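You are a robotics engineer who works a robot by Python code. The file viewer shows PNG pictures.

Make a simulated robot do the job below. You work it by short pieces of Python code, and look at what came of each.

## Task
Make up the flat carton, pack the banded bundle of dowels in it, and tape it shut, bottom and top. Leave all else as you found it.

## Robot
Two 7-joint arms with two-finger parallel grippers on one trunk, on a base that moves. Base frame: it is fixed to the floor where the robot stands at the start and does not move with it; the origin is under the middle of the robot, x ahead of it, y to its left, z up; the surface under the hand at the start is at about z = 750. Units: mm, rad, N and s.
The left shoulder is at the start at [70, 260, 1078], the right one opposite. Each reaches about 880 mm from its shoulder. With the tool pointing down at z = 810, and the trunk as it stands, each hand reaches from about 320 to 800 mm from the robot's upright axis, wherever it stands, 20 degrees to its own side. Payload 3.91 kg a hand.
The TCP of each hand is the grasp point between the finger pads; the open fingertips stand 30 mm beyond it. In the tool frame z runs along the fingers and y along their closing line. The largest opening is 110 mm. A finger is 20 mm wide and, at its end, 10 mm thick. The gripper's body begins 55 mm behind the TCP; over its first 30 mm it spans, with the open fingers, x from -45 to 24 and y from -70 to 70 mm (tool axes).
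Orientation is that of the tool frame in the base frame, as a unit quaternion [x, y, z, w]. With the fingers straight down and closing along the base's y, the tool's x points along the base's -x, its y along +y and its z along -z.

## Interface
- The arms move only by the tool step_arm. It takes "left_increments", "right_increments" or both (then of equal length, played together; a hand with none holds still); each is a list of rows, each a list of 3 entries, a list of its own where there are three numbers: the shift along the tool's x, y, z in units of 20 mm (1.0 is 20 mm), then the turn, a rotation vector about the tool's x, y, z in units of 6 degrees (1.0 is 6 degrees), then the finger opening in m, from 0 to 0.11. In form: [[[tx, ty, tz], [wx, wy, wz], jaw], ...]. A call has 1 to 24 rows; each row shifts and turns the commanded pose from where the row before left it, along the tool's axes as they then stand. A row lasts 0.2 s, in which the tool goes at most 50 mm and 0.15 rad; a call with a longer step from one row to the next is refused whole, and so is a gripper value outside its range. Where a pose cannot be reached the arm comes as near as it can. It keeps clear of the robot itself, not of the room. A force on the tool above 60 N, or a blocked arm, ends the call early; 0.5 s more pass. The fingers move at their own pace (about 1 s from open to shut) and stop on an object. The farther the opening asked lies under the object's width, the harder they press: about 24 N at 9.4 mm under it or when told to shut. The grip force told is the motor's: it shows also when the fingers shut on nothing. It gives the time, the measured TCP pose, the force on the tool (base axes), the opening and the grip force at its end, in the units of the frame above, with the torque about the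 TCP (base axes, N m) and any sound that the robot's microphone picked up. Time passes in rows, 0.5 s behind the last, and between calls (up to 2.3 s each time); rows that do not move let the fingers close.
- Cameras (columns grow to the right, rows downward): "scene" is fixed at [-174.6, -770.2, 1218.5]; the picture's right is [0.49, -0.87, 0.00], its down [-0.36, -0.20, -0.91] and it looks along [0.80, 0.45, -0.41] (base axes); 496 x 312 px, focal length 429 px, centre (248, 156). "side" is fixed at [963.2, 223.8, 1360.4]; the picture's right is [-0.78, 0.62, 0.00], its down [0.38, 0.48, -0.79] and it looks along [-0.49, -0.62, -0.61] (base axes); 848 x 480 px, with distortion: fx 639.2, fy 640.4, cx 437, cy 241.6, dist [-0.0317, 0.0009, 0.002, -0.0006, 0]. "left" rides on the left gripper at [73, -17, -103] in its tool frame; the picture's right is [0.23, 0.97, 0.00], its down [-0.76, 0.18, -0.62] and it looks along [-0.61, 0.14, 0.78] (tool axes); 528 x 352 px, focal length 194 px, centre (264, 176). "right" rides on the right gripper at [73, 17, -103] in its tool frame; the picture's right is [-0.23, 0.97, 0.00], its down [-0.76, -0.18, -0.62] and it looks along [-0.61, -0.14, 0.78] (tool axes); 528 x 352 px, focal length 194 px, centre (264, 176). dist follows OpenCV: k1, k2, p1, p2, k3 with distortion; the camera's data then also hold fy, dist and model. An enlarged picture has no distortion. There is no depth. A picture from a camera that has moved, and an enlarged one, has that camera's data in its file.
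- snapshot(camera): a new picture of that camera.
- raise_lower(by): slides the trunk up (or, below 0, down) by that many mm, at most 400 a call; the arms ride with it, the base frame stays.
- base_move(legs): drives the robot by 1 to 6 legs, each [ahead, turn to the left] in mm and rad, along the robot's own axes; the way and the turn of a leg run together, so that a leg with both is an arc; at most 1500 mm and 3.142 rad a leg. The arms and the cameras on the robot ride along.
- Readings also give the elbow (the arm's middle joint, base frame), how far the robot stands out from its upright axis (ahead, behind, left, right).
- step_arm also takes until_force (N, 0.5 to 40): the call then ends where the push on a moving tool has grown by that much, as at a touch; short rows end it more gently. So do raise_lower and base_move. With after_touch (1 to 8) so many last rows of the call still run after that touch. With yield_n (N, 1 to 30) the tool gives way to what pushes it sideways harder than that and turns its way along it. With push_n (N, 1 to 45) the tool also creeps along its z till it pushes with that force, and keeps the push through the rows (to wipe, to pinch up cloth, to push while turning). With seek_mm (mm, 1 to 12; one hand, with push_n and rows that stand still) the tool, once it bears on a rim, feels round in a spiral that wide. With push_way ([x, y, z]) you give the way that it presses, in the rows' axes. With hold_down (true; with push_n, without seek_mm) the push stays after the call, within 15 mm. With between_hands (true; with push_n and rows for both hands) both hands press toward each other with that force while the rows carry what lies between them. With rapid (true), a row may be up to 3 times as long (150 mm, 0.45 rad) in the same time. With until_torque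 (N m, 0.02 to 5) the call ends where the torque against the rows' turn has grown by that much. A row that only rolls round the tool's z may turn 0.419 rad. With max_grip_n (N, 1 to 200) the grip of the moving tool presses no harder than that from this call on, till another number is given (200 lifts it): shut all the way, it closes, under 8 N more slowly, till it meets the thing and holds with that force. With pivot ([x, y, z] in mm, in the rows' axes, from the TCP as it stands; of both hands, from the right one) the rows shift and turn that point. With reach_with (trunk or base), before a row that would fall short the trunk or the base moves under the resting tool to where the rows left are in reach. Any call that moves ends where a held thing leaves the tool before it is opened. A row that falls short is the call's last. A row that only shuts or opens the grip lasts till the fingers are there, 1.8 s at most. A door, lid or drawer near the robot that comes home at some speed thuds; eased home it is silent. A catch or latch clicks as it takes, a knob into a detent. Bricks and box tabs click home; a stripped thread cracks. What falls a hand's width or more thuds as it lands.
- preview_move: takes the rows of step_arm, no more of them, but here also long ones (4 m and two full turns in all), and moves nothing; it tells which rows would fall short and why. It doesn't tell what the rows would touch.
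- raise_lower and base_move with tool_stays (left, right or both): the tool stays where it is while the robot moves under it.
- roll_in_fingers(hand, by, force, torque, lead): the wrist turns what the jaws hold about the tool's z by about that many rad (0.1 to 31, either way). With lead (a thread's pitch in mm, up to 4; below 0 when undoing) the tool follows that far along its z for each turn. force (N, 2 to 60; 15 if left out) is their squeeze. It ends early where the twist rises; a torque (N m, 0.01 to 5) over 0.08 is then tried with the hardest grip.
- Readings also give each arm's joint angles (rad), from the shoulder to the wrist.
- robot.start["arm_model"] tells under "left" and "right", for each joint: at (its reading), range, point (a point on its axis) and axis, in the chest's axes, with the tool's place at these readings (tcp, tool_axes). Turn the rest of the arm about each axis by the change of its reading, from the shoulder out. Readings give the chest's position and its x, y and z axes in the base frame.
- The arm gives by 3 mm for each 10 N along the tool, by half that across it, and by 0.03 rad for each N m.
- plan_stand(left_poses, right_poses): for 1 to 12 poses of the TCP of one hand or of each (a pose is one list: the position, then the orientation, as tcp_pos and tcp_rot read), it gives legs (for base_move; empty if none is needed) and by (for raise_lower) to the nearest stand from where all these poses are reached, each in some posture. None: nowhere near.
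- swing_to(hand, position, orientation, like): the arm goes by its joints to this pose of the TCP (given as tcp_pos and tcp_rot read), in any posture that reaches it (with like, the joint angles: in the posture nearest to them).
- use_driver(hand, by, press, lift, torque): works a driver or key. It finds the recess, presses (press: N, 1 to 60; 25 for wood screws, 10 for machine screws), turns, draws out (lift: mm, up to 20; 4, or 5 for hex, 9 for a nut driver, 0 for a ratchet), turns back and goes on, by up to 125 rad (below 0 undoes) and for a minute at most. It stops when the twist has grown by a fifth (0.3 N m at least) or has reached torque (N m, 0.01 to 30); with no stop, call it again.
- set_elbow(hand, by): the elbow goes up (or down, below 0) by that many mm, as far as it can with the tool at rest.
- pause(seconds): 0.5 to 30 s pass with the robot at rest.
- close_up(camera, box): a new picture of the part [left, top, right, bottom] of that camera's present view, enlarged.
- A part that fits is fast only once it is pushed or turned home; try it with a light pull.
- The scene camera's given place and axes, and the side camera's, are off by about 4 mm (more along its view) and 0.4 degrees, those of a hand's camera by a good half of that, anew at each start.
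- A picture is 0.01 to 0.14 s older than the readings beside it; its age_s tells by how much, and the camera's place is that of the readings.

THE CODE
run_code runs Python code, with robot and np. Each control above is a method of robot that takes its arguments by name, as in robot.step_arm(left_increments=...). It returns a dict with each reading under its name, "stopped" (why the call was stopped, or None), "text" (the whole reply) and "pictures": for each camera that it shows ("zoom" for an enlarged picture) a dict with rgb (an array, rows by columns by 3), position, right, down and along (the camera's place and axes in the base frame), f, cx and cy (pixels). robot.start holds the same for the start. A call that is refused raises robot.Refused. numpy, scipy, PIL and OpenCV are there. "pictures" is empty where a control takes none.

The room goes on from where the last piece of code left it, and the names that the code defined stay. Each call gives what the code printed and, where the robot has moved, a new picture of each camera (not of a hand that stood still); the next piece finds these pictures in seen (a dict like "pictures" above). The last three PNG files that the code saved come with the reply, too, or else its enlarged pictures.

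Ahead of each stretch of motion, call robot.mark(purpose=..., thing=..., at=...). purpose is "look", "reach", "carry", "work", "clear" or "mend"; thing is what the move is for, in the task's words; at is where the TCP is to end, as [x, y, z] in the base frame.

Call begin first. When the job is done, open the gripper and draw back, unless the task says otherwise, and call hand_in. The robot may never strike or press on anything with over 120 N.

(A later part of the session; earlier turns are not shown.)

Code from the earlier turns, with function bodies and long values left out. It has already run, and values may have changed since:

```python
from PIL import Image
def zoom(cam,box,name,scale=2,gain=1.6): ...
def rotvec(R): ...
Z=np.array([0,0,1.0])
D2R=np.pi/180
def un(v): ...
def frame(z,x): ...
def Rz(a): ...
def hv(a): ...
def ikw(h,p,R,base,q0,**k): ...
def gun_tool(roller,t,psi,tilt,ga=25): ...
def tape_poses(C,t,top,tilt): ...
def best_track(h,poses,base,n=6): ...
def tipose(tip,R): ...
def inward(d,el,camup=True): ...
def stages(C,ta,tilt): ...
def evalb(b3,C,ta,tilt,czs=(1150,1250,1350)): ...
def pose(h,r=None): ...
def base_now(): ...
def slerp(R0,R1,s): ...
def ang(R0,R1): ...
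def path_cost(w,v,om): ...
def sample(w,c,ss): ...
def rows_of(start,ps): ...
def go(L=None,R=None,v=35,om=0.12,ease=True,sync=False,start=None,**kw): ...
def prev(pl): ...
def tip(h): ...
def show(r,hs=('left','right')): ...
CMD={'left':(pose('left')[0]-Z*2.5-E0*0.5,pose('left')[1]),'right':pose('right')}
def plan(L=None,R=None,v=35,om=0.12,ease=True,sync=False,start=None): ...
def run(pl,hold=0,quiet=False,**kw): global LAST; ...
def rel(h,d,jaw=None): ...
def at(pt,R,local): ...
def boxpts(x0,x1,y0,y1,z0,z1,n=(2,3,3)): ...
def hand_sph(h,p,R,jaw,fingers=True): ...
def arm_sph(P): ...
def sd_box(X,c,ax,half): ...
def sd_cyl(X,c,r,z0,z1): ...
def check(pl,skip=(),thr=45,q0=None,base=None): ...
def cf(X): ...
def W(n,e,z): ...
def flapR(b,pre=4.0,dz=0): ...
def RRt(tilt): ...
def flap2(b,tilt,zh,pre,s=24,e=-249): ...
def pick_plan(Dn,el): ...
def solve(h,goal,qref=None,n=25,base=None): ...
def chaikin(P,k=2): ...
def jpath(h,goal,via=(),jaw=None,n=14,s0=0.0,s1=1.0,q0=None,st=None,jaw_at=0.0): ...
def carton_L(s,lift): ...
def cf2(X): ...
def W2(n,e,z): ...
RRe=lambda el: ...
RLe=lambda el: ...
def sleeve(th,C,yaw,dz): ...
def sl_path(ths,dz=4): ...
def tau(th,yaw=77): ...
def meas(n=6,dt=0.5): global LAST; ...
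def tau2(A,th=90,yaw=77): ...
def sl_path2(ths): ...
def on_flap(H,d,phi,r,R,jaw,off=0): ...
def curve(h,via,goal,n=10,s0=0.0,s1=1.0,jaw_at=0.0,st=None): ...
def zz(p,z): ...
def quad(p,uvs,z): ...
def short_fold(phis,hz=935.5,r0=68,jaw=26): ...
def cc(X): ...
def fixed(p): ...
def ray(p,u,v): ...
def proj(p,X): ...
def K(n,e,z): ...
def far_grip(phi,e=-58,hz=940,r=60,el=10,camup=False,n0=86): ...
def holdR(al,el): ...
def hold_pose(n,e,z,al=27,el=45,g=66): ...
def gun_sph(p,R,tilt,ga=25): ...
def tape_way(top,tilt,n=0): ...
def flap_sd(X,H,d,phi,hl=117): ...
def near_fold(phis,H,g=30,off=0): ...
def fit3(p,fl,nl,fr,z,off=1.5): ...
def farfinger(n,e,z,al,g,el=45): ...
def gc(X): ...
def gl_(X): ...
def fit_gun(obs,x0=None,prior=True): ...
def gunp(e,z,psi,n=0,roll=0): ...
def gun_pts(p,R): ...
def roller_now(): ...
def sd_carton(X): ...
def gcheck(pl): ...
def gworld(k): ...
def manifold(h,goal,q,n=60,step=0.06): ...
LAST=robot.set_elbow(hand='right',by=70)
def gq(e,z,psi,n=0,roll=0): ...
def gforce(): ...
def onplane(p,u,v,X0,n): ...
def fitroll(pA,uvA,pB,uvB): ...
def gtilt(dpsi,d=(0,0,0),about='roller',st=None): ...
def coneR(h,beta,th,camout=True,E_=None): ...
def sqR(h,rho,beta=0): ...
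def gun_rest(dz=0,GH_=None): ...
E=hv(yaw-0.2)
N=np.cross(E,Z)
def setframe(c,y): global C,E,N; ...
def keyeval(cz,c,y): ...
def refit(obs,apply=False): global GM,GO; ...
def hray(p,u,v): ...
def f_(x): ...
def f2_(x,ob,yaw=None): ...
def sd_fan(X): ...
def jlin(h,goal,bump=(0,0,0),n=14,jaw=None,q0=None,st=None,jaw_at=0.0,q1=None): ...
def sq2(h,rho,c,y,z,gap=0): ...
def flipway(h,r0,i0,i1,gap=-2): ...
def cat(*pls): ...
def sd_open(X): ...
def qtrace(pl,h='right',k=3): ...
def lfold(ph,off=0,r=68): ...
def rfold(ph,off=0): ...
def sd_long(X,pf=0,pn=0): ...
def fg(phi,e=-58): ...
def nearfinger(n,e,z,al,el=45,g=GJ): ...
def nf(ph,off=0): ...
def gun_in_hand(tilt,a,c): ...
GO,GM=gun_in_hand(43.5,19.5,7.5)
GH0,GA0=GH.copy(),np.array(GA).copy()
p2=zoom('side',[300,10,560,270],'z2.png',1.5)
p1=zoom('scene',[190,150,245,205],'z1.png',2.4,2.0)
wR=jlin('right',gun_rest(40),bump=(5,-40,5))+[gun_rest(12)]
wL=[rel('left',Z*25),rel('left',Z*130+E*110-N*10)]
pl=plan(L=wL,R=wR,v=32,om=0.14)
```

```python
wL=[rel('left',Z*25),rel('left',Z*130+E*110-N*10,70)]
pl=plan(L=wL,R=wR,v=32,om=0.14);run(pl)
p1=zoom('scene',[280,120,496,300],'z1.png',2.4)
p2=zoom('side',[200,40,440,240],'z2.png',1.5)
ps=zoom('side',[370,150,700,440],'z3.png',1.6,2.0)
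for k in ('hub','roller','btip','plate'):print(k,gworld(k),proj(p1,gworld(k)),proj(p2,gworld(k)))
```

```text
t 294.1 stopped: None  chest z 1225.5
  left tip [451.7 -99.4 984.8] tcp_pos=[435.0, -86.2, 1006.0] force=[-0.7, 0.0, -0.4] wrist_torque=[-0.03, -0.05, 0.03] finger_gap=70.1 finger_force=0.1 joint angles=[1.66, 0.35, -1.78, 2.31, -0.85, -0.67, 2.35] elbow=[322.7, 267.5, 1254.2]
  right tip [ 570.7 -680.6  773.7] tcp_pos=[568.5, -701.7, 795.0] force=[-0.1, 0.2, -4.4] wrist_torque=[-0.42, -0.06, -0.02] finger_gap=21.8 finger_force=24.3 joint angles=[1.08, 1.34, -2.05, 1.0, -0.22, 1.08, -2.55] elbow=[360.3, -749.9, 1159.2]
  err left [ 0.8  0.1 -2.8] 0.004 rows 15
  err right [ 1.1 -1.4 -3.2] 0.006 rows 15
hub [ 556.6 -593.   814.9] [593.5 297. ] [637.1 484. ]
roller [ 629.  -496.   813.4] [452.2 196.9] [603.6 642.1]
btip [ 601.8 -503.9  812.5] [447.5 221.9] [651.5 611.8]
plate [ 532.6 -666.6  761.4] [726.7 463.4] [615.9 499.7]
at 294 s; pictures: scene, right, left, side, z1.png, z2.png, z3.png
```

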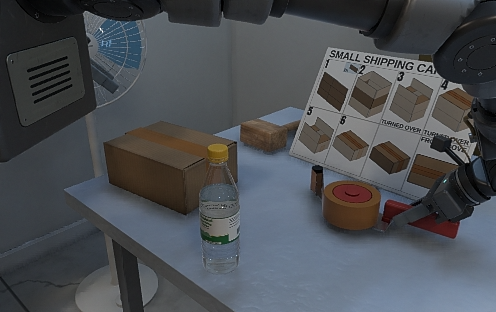

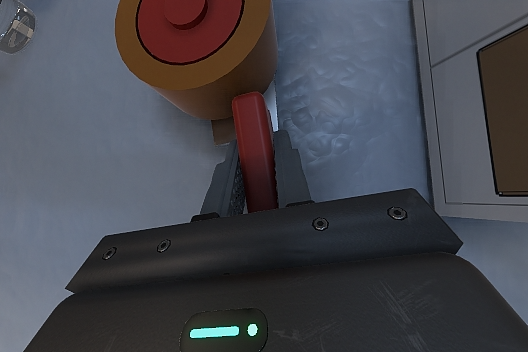

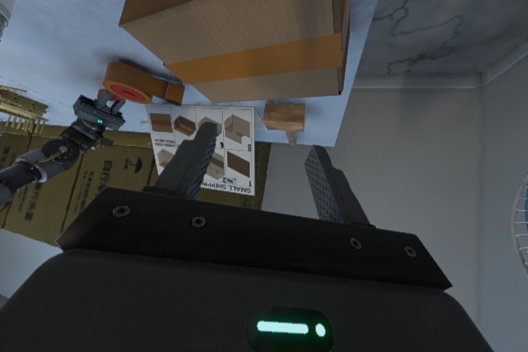

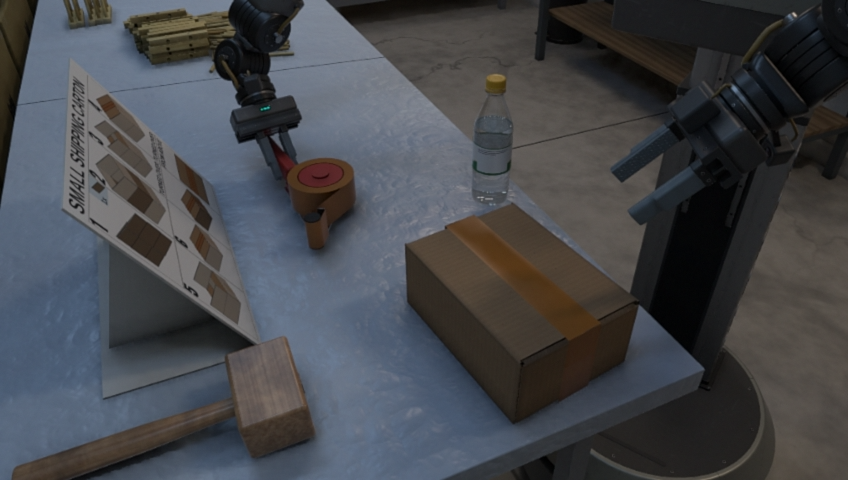

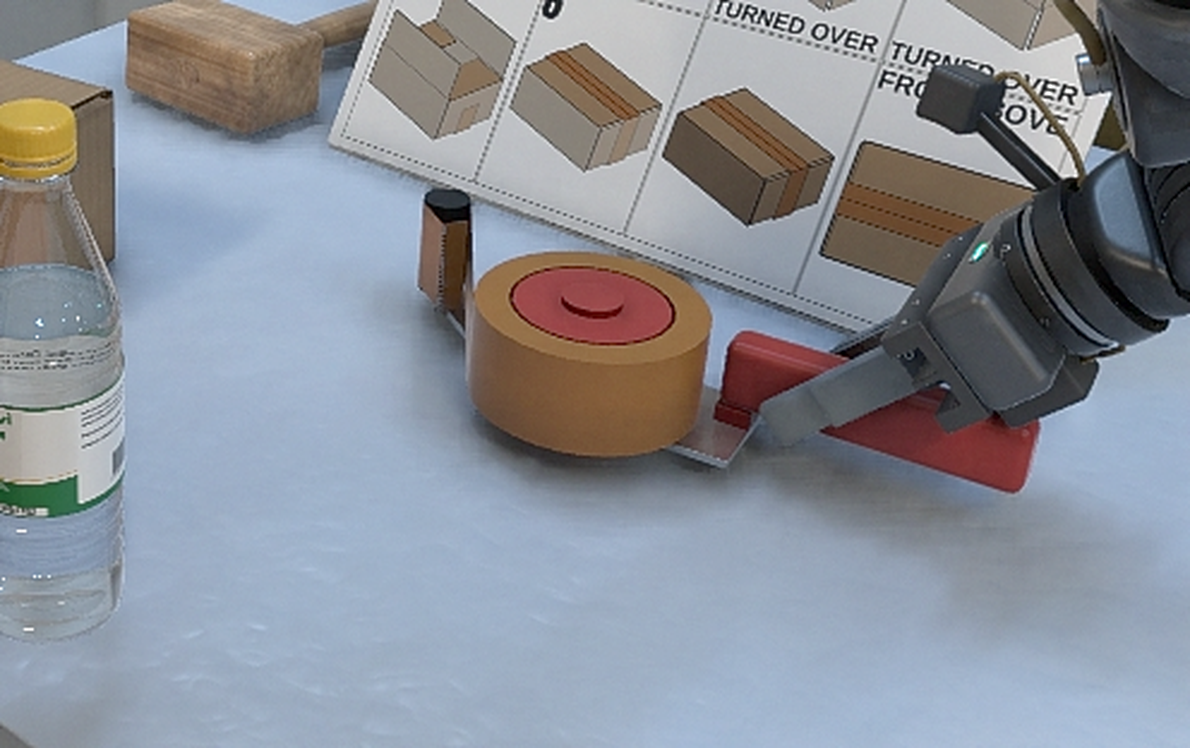

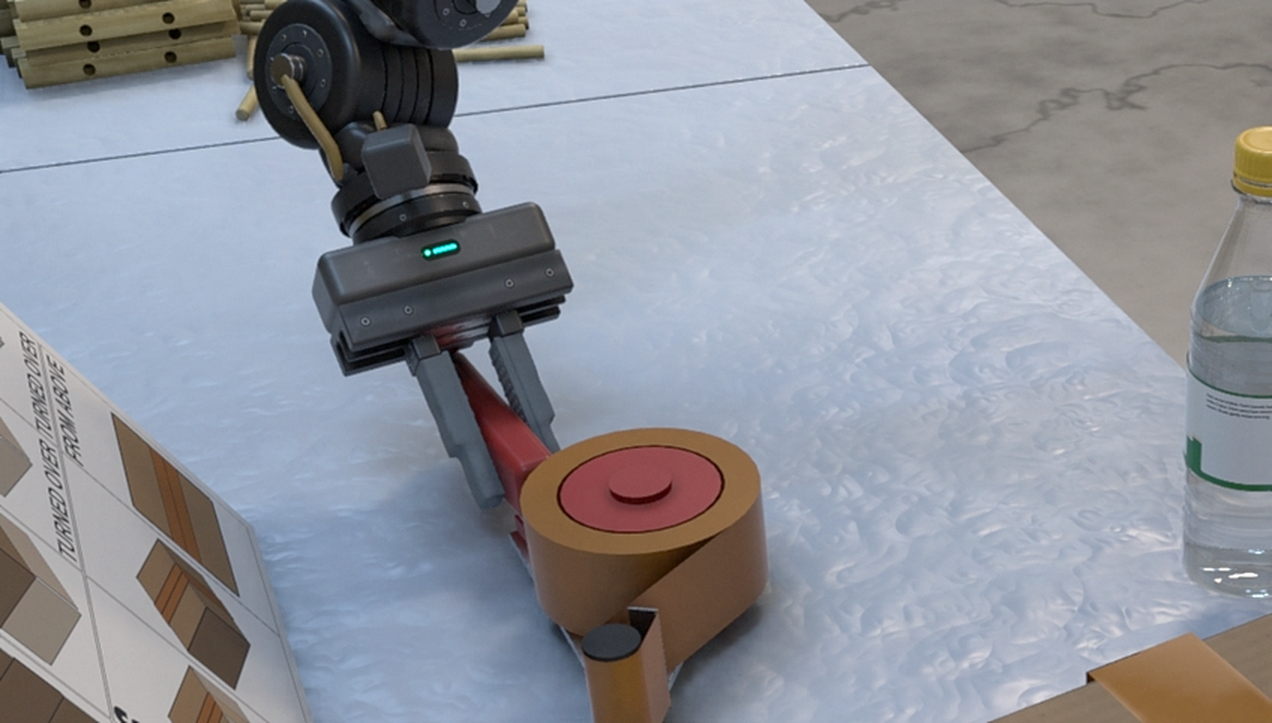

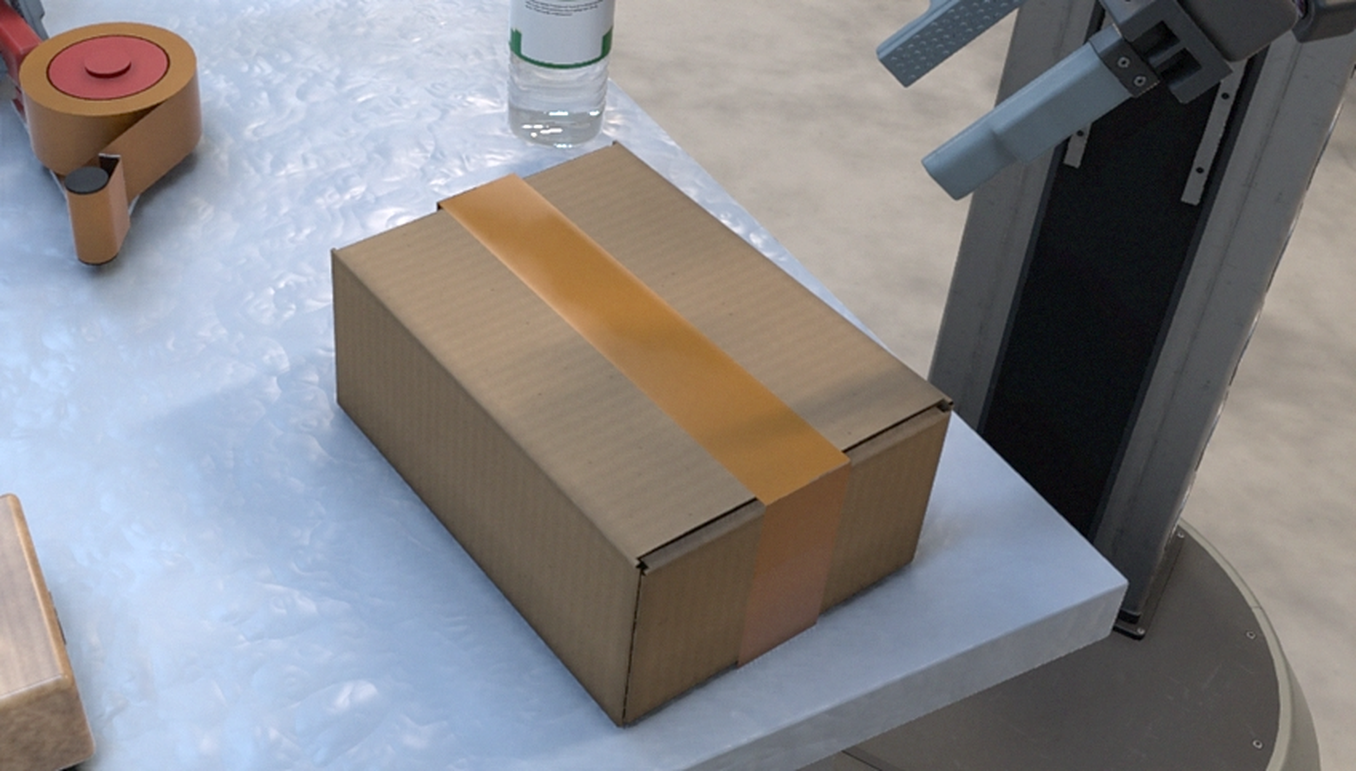

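```python
go(R=[rel('right',-Z*13)],v=4,ease=False,until_force=4.5)
if LAST['stopped']:
    robot.mark(purpose='clear',thing='tape gun',at=(CMD['right'][0]+Z*160).tolist())
    go(R=[(CMD['right'][0]-Z*0.7,CMD['right'][1],60)],quiet=True,hold=1);print(LAST['right_finger_gap'],LAST['right_force'])
    pl=plan(R=[rel('right',Z*50),rel('right',Z*160+np.array([-50,0,0]),80)],v=32);t=prev(pl);print(t)
    if t.startswith('every') and LAST['right_finger_gap']>45: run(pl)
for cam,nm,s in (('side','z1.png',1.6),('scene','z2.png',2.5),('right','z3.png',2.2)):
    p=robot.snapshot(camera=cam)['pictures'][cam];a=np.asarray(p['rgb']).astype(float)
    Image.fromarray((255*np.clip(a*1.5/255,0,1)**.8).astype(np.uint8)).resize((int(a.shape[1]*s),int(a.shape[0]*s)),Image.LANCZOS).save(nm)
```

```text
t 295.7 stopped: stopped in row 4 (right hand): the force on the tool changed by as much as was asked; the commanded pose now lies on the row's line, as far along as the tool got  chest z 1225.5
  left tip [451.5 -99.1 984.6] tcp_pos=[434.8, -86.0, 1005.8] force=[0.3, -0.4, 0.3] wrist_torque=[-0.01, -0.01, -0.02] finger_gap=70.1 finger_force=0.1 joint angles=[1.66, 0.34, -1.78, 2.31, -0.85, -0.68, 2.35] elbow=[322.7, 267.5, 1254.2]
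  right tip [ 569.4 -680.4  766.1] tcp_pos=[567.3, -701.6, 787.3] force=[-1.2, 1.2, -1.1] wrist_torque=[-0.27, -0.05, 0.03] finger_gap=21.8 finger_force=24.3 joint angles=[1.01, 1.31, -2.01, 0.96, -0.18, 1.1, -2.53] elbow=[366.4, -745.3, 1150.6]
  err right [-0.1 -1.3  2.1] 0.01 rows 4
  err right [-0.4  0.5  0.6] 0.003 rows 2
59.7 [0.4, 0.2, 1.5]
every row is in reach
t 298.6 stopped: None  chest z 1225.5
  left tip [451.5 -99.2 984.7] tcp_pos=[434.8, -86.0, 1005.9] force=[0.0, -0.3, -0.7] wrist_torque=[0.01, 0.02, -0.02] finger_gap=70.1 finger_force=0.0 joint angles=[1.66, 0.34, -1.78, 2.31, -0.85, -0.68, 2.35] elbow=[322.7, 267.5, 1254.2]
  right tip [ 519.9 -680.1  924.3] tcp_pos=[517.7, -701.2, 945.5] force=[-0.3, 0.6, -0.6] wrist_torque=[0.0, 0.0, -0.05] finger_gap=79.6 finger_force=0.1 joint angles=[1.73, 1.67, -1.97, 1.35, -1.23, 0.82, -2.99] elbow=[270.7, -796.2, 1213.2]
  err right [ 0.4  0.4 -1.1] 0.004 rows 7
at 299 s; pictures: scene, right, side, z1.png, z2.png, z3.png
```

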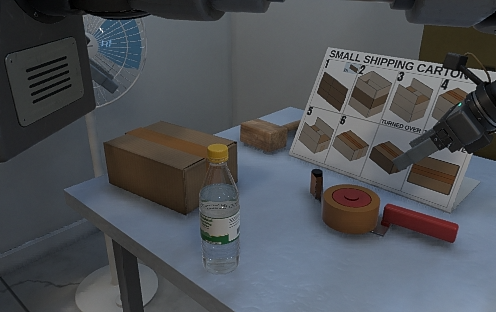

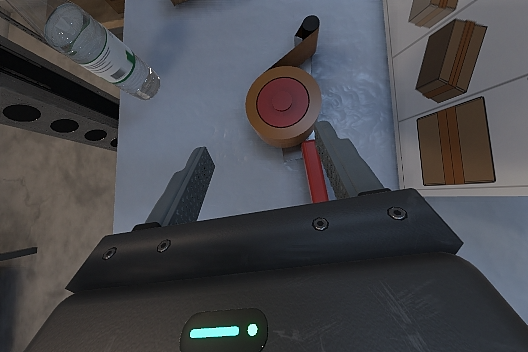

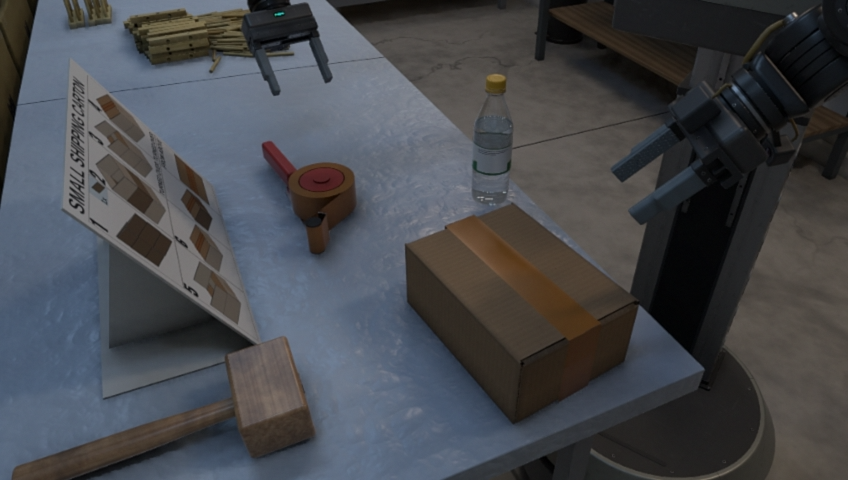

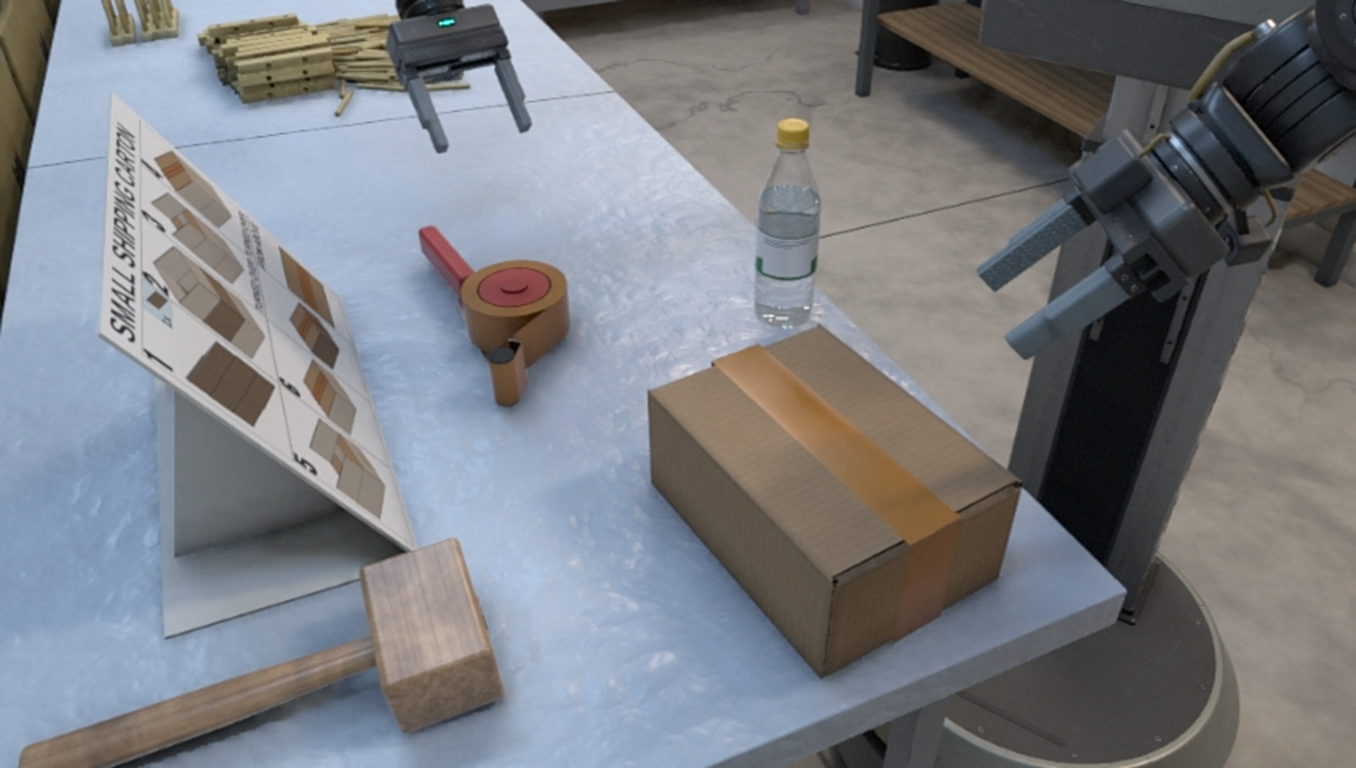

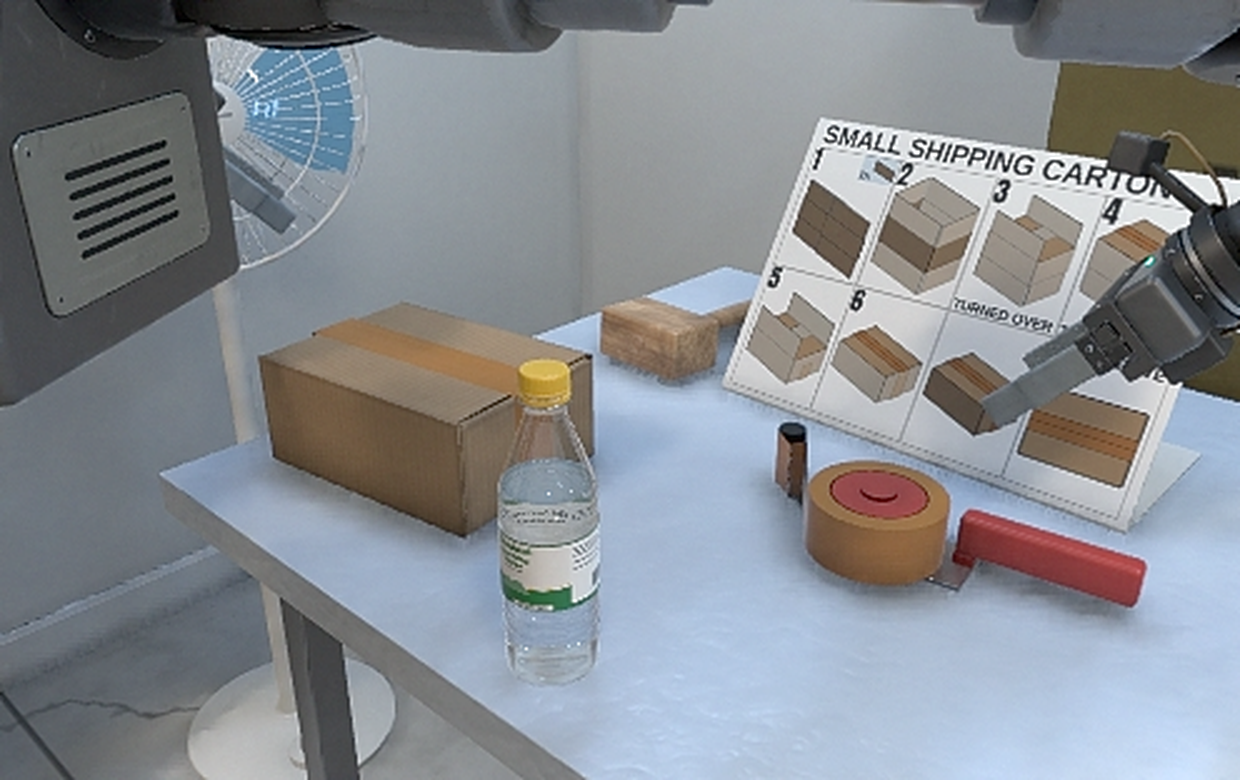

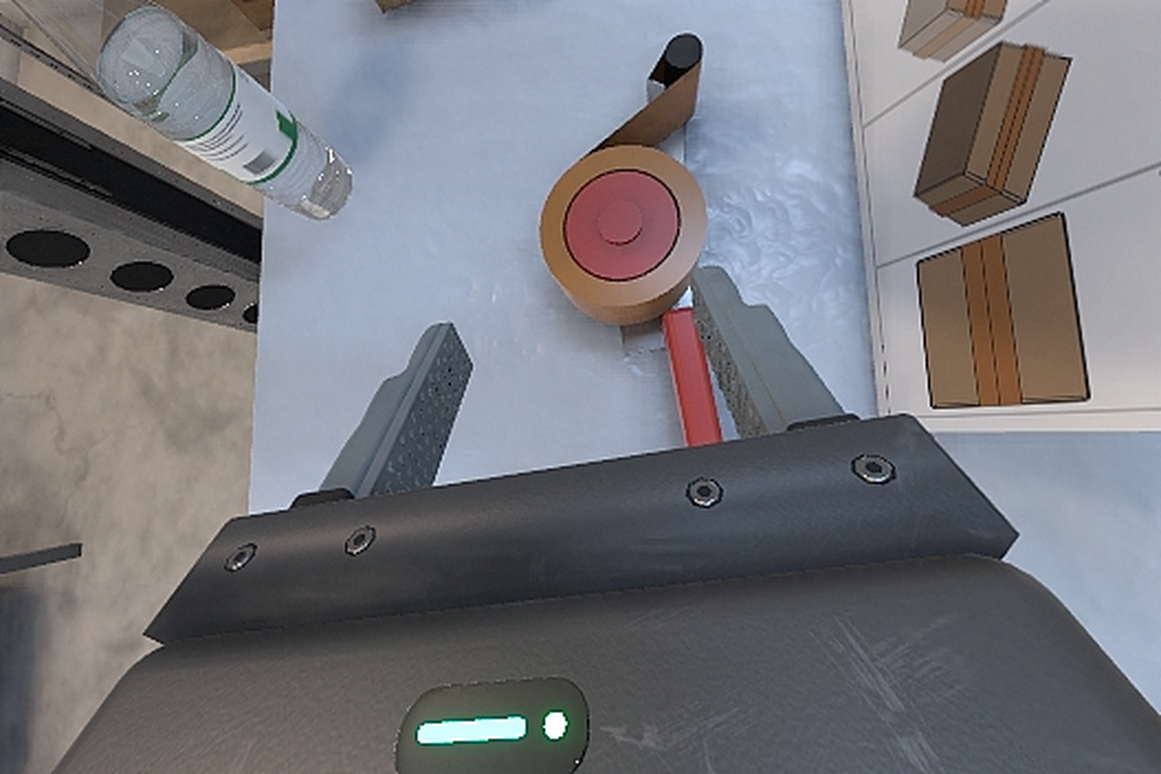

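```python
r=robot.pause(seconds=4);print(r.get('heard'))
ps=zoom('side',[385,180,680,435],'z1.png',1.6,2.0);pc=zoom('scene',[90,105,255,225],'z2.png',2.4,1.8)
```

```text
None
at 303 s; pictures: scene, side, z1.png, z2.png
```

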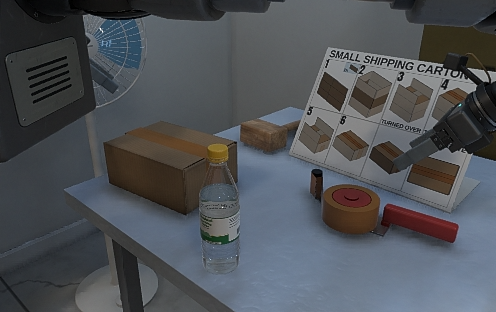

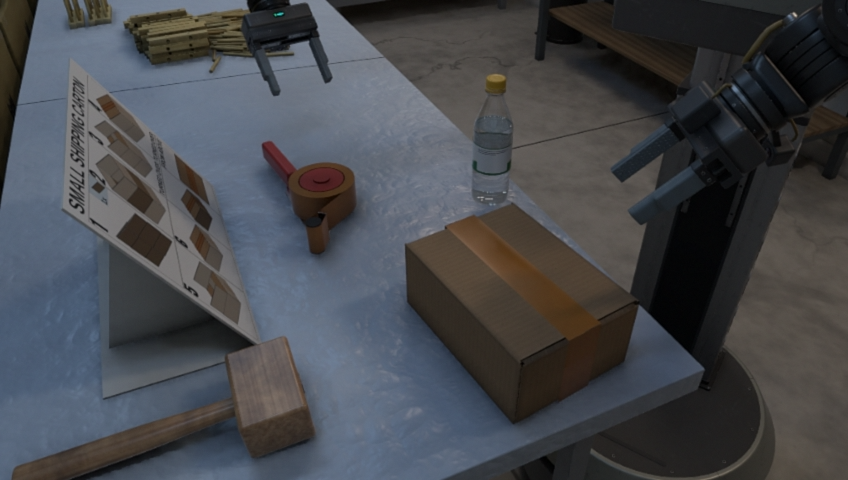

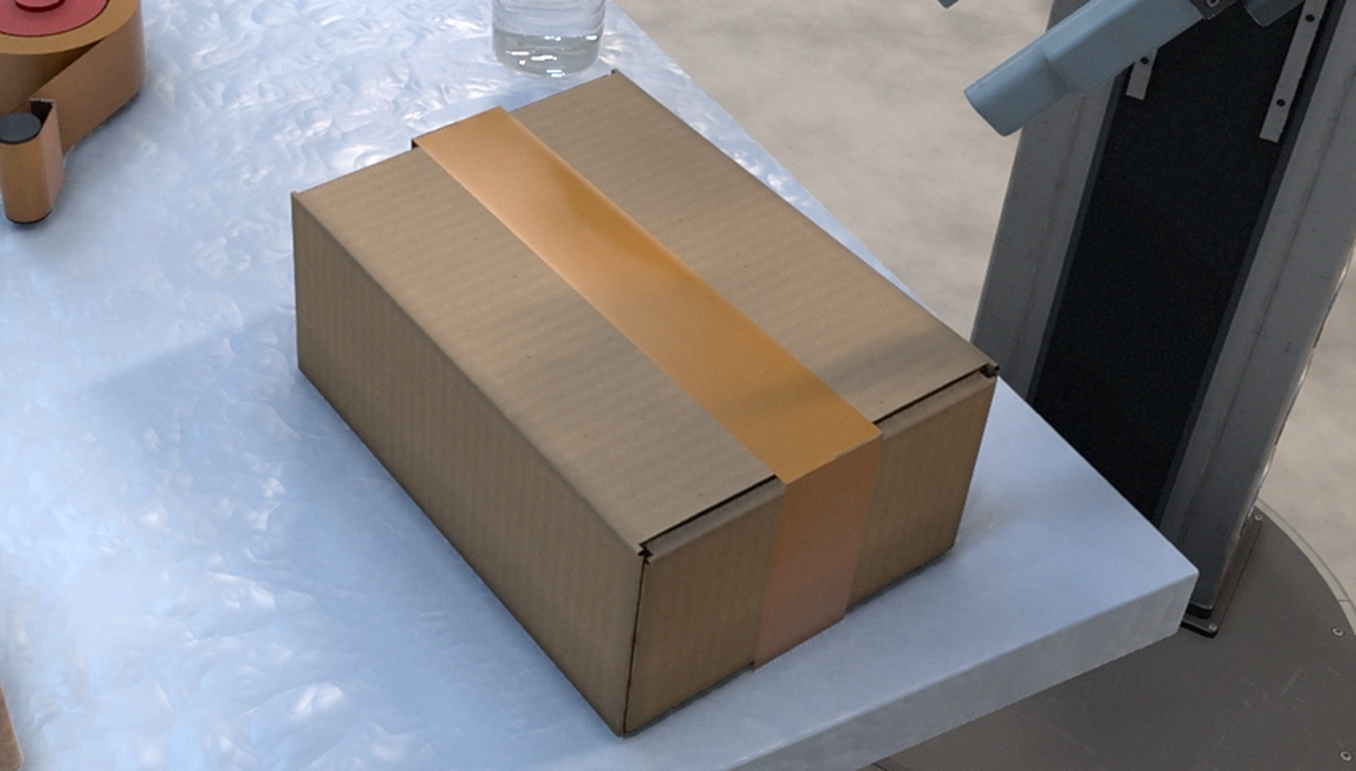

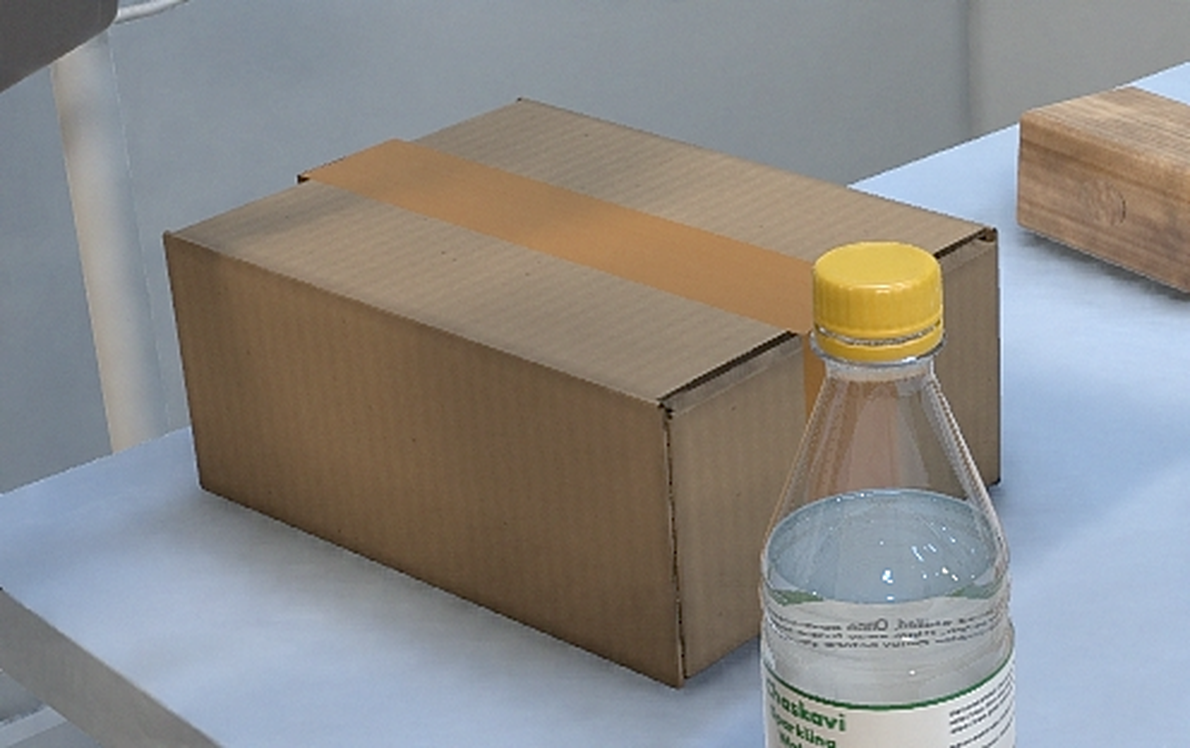

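Request:
hand_in()

```text
Handed in.
```

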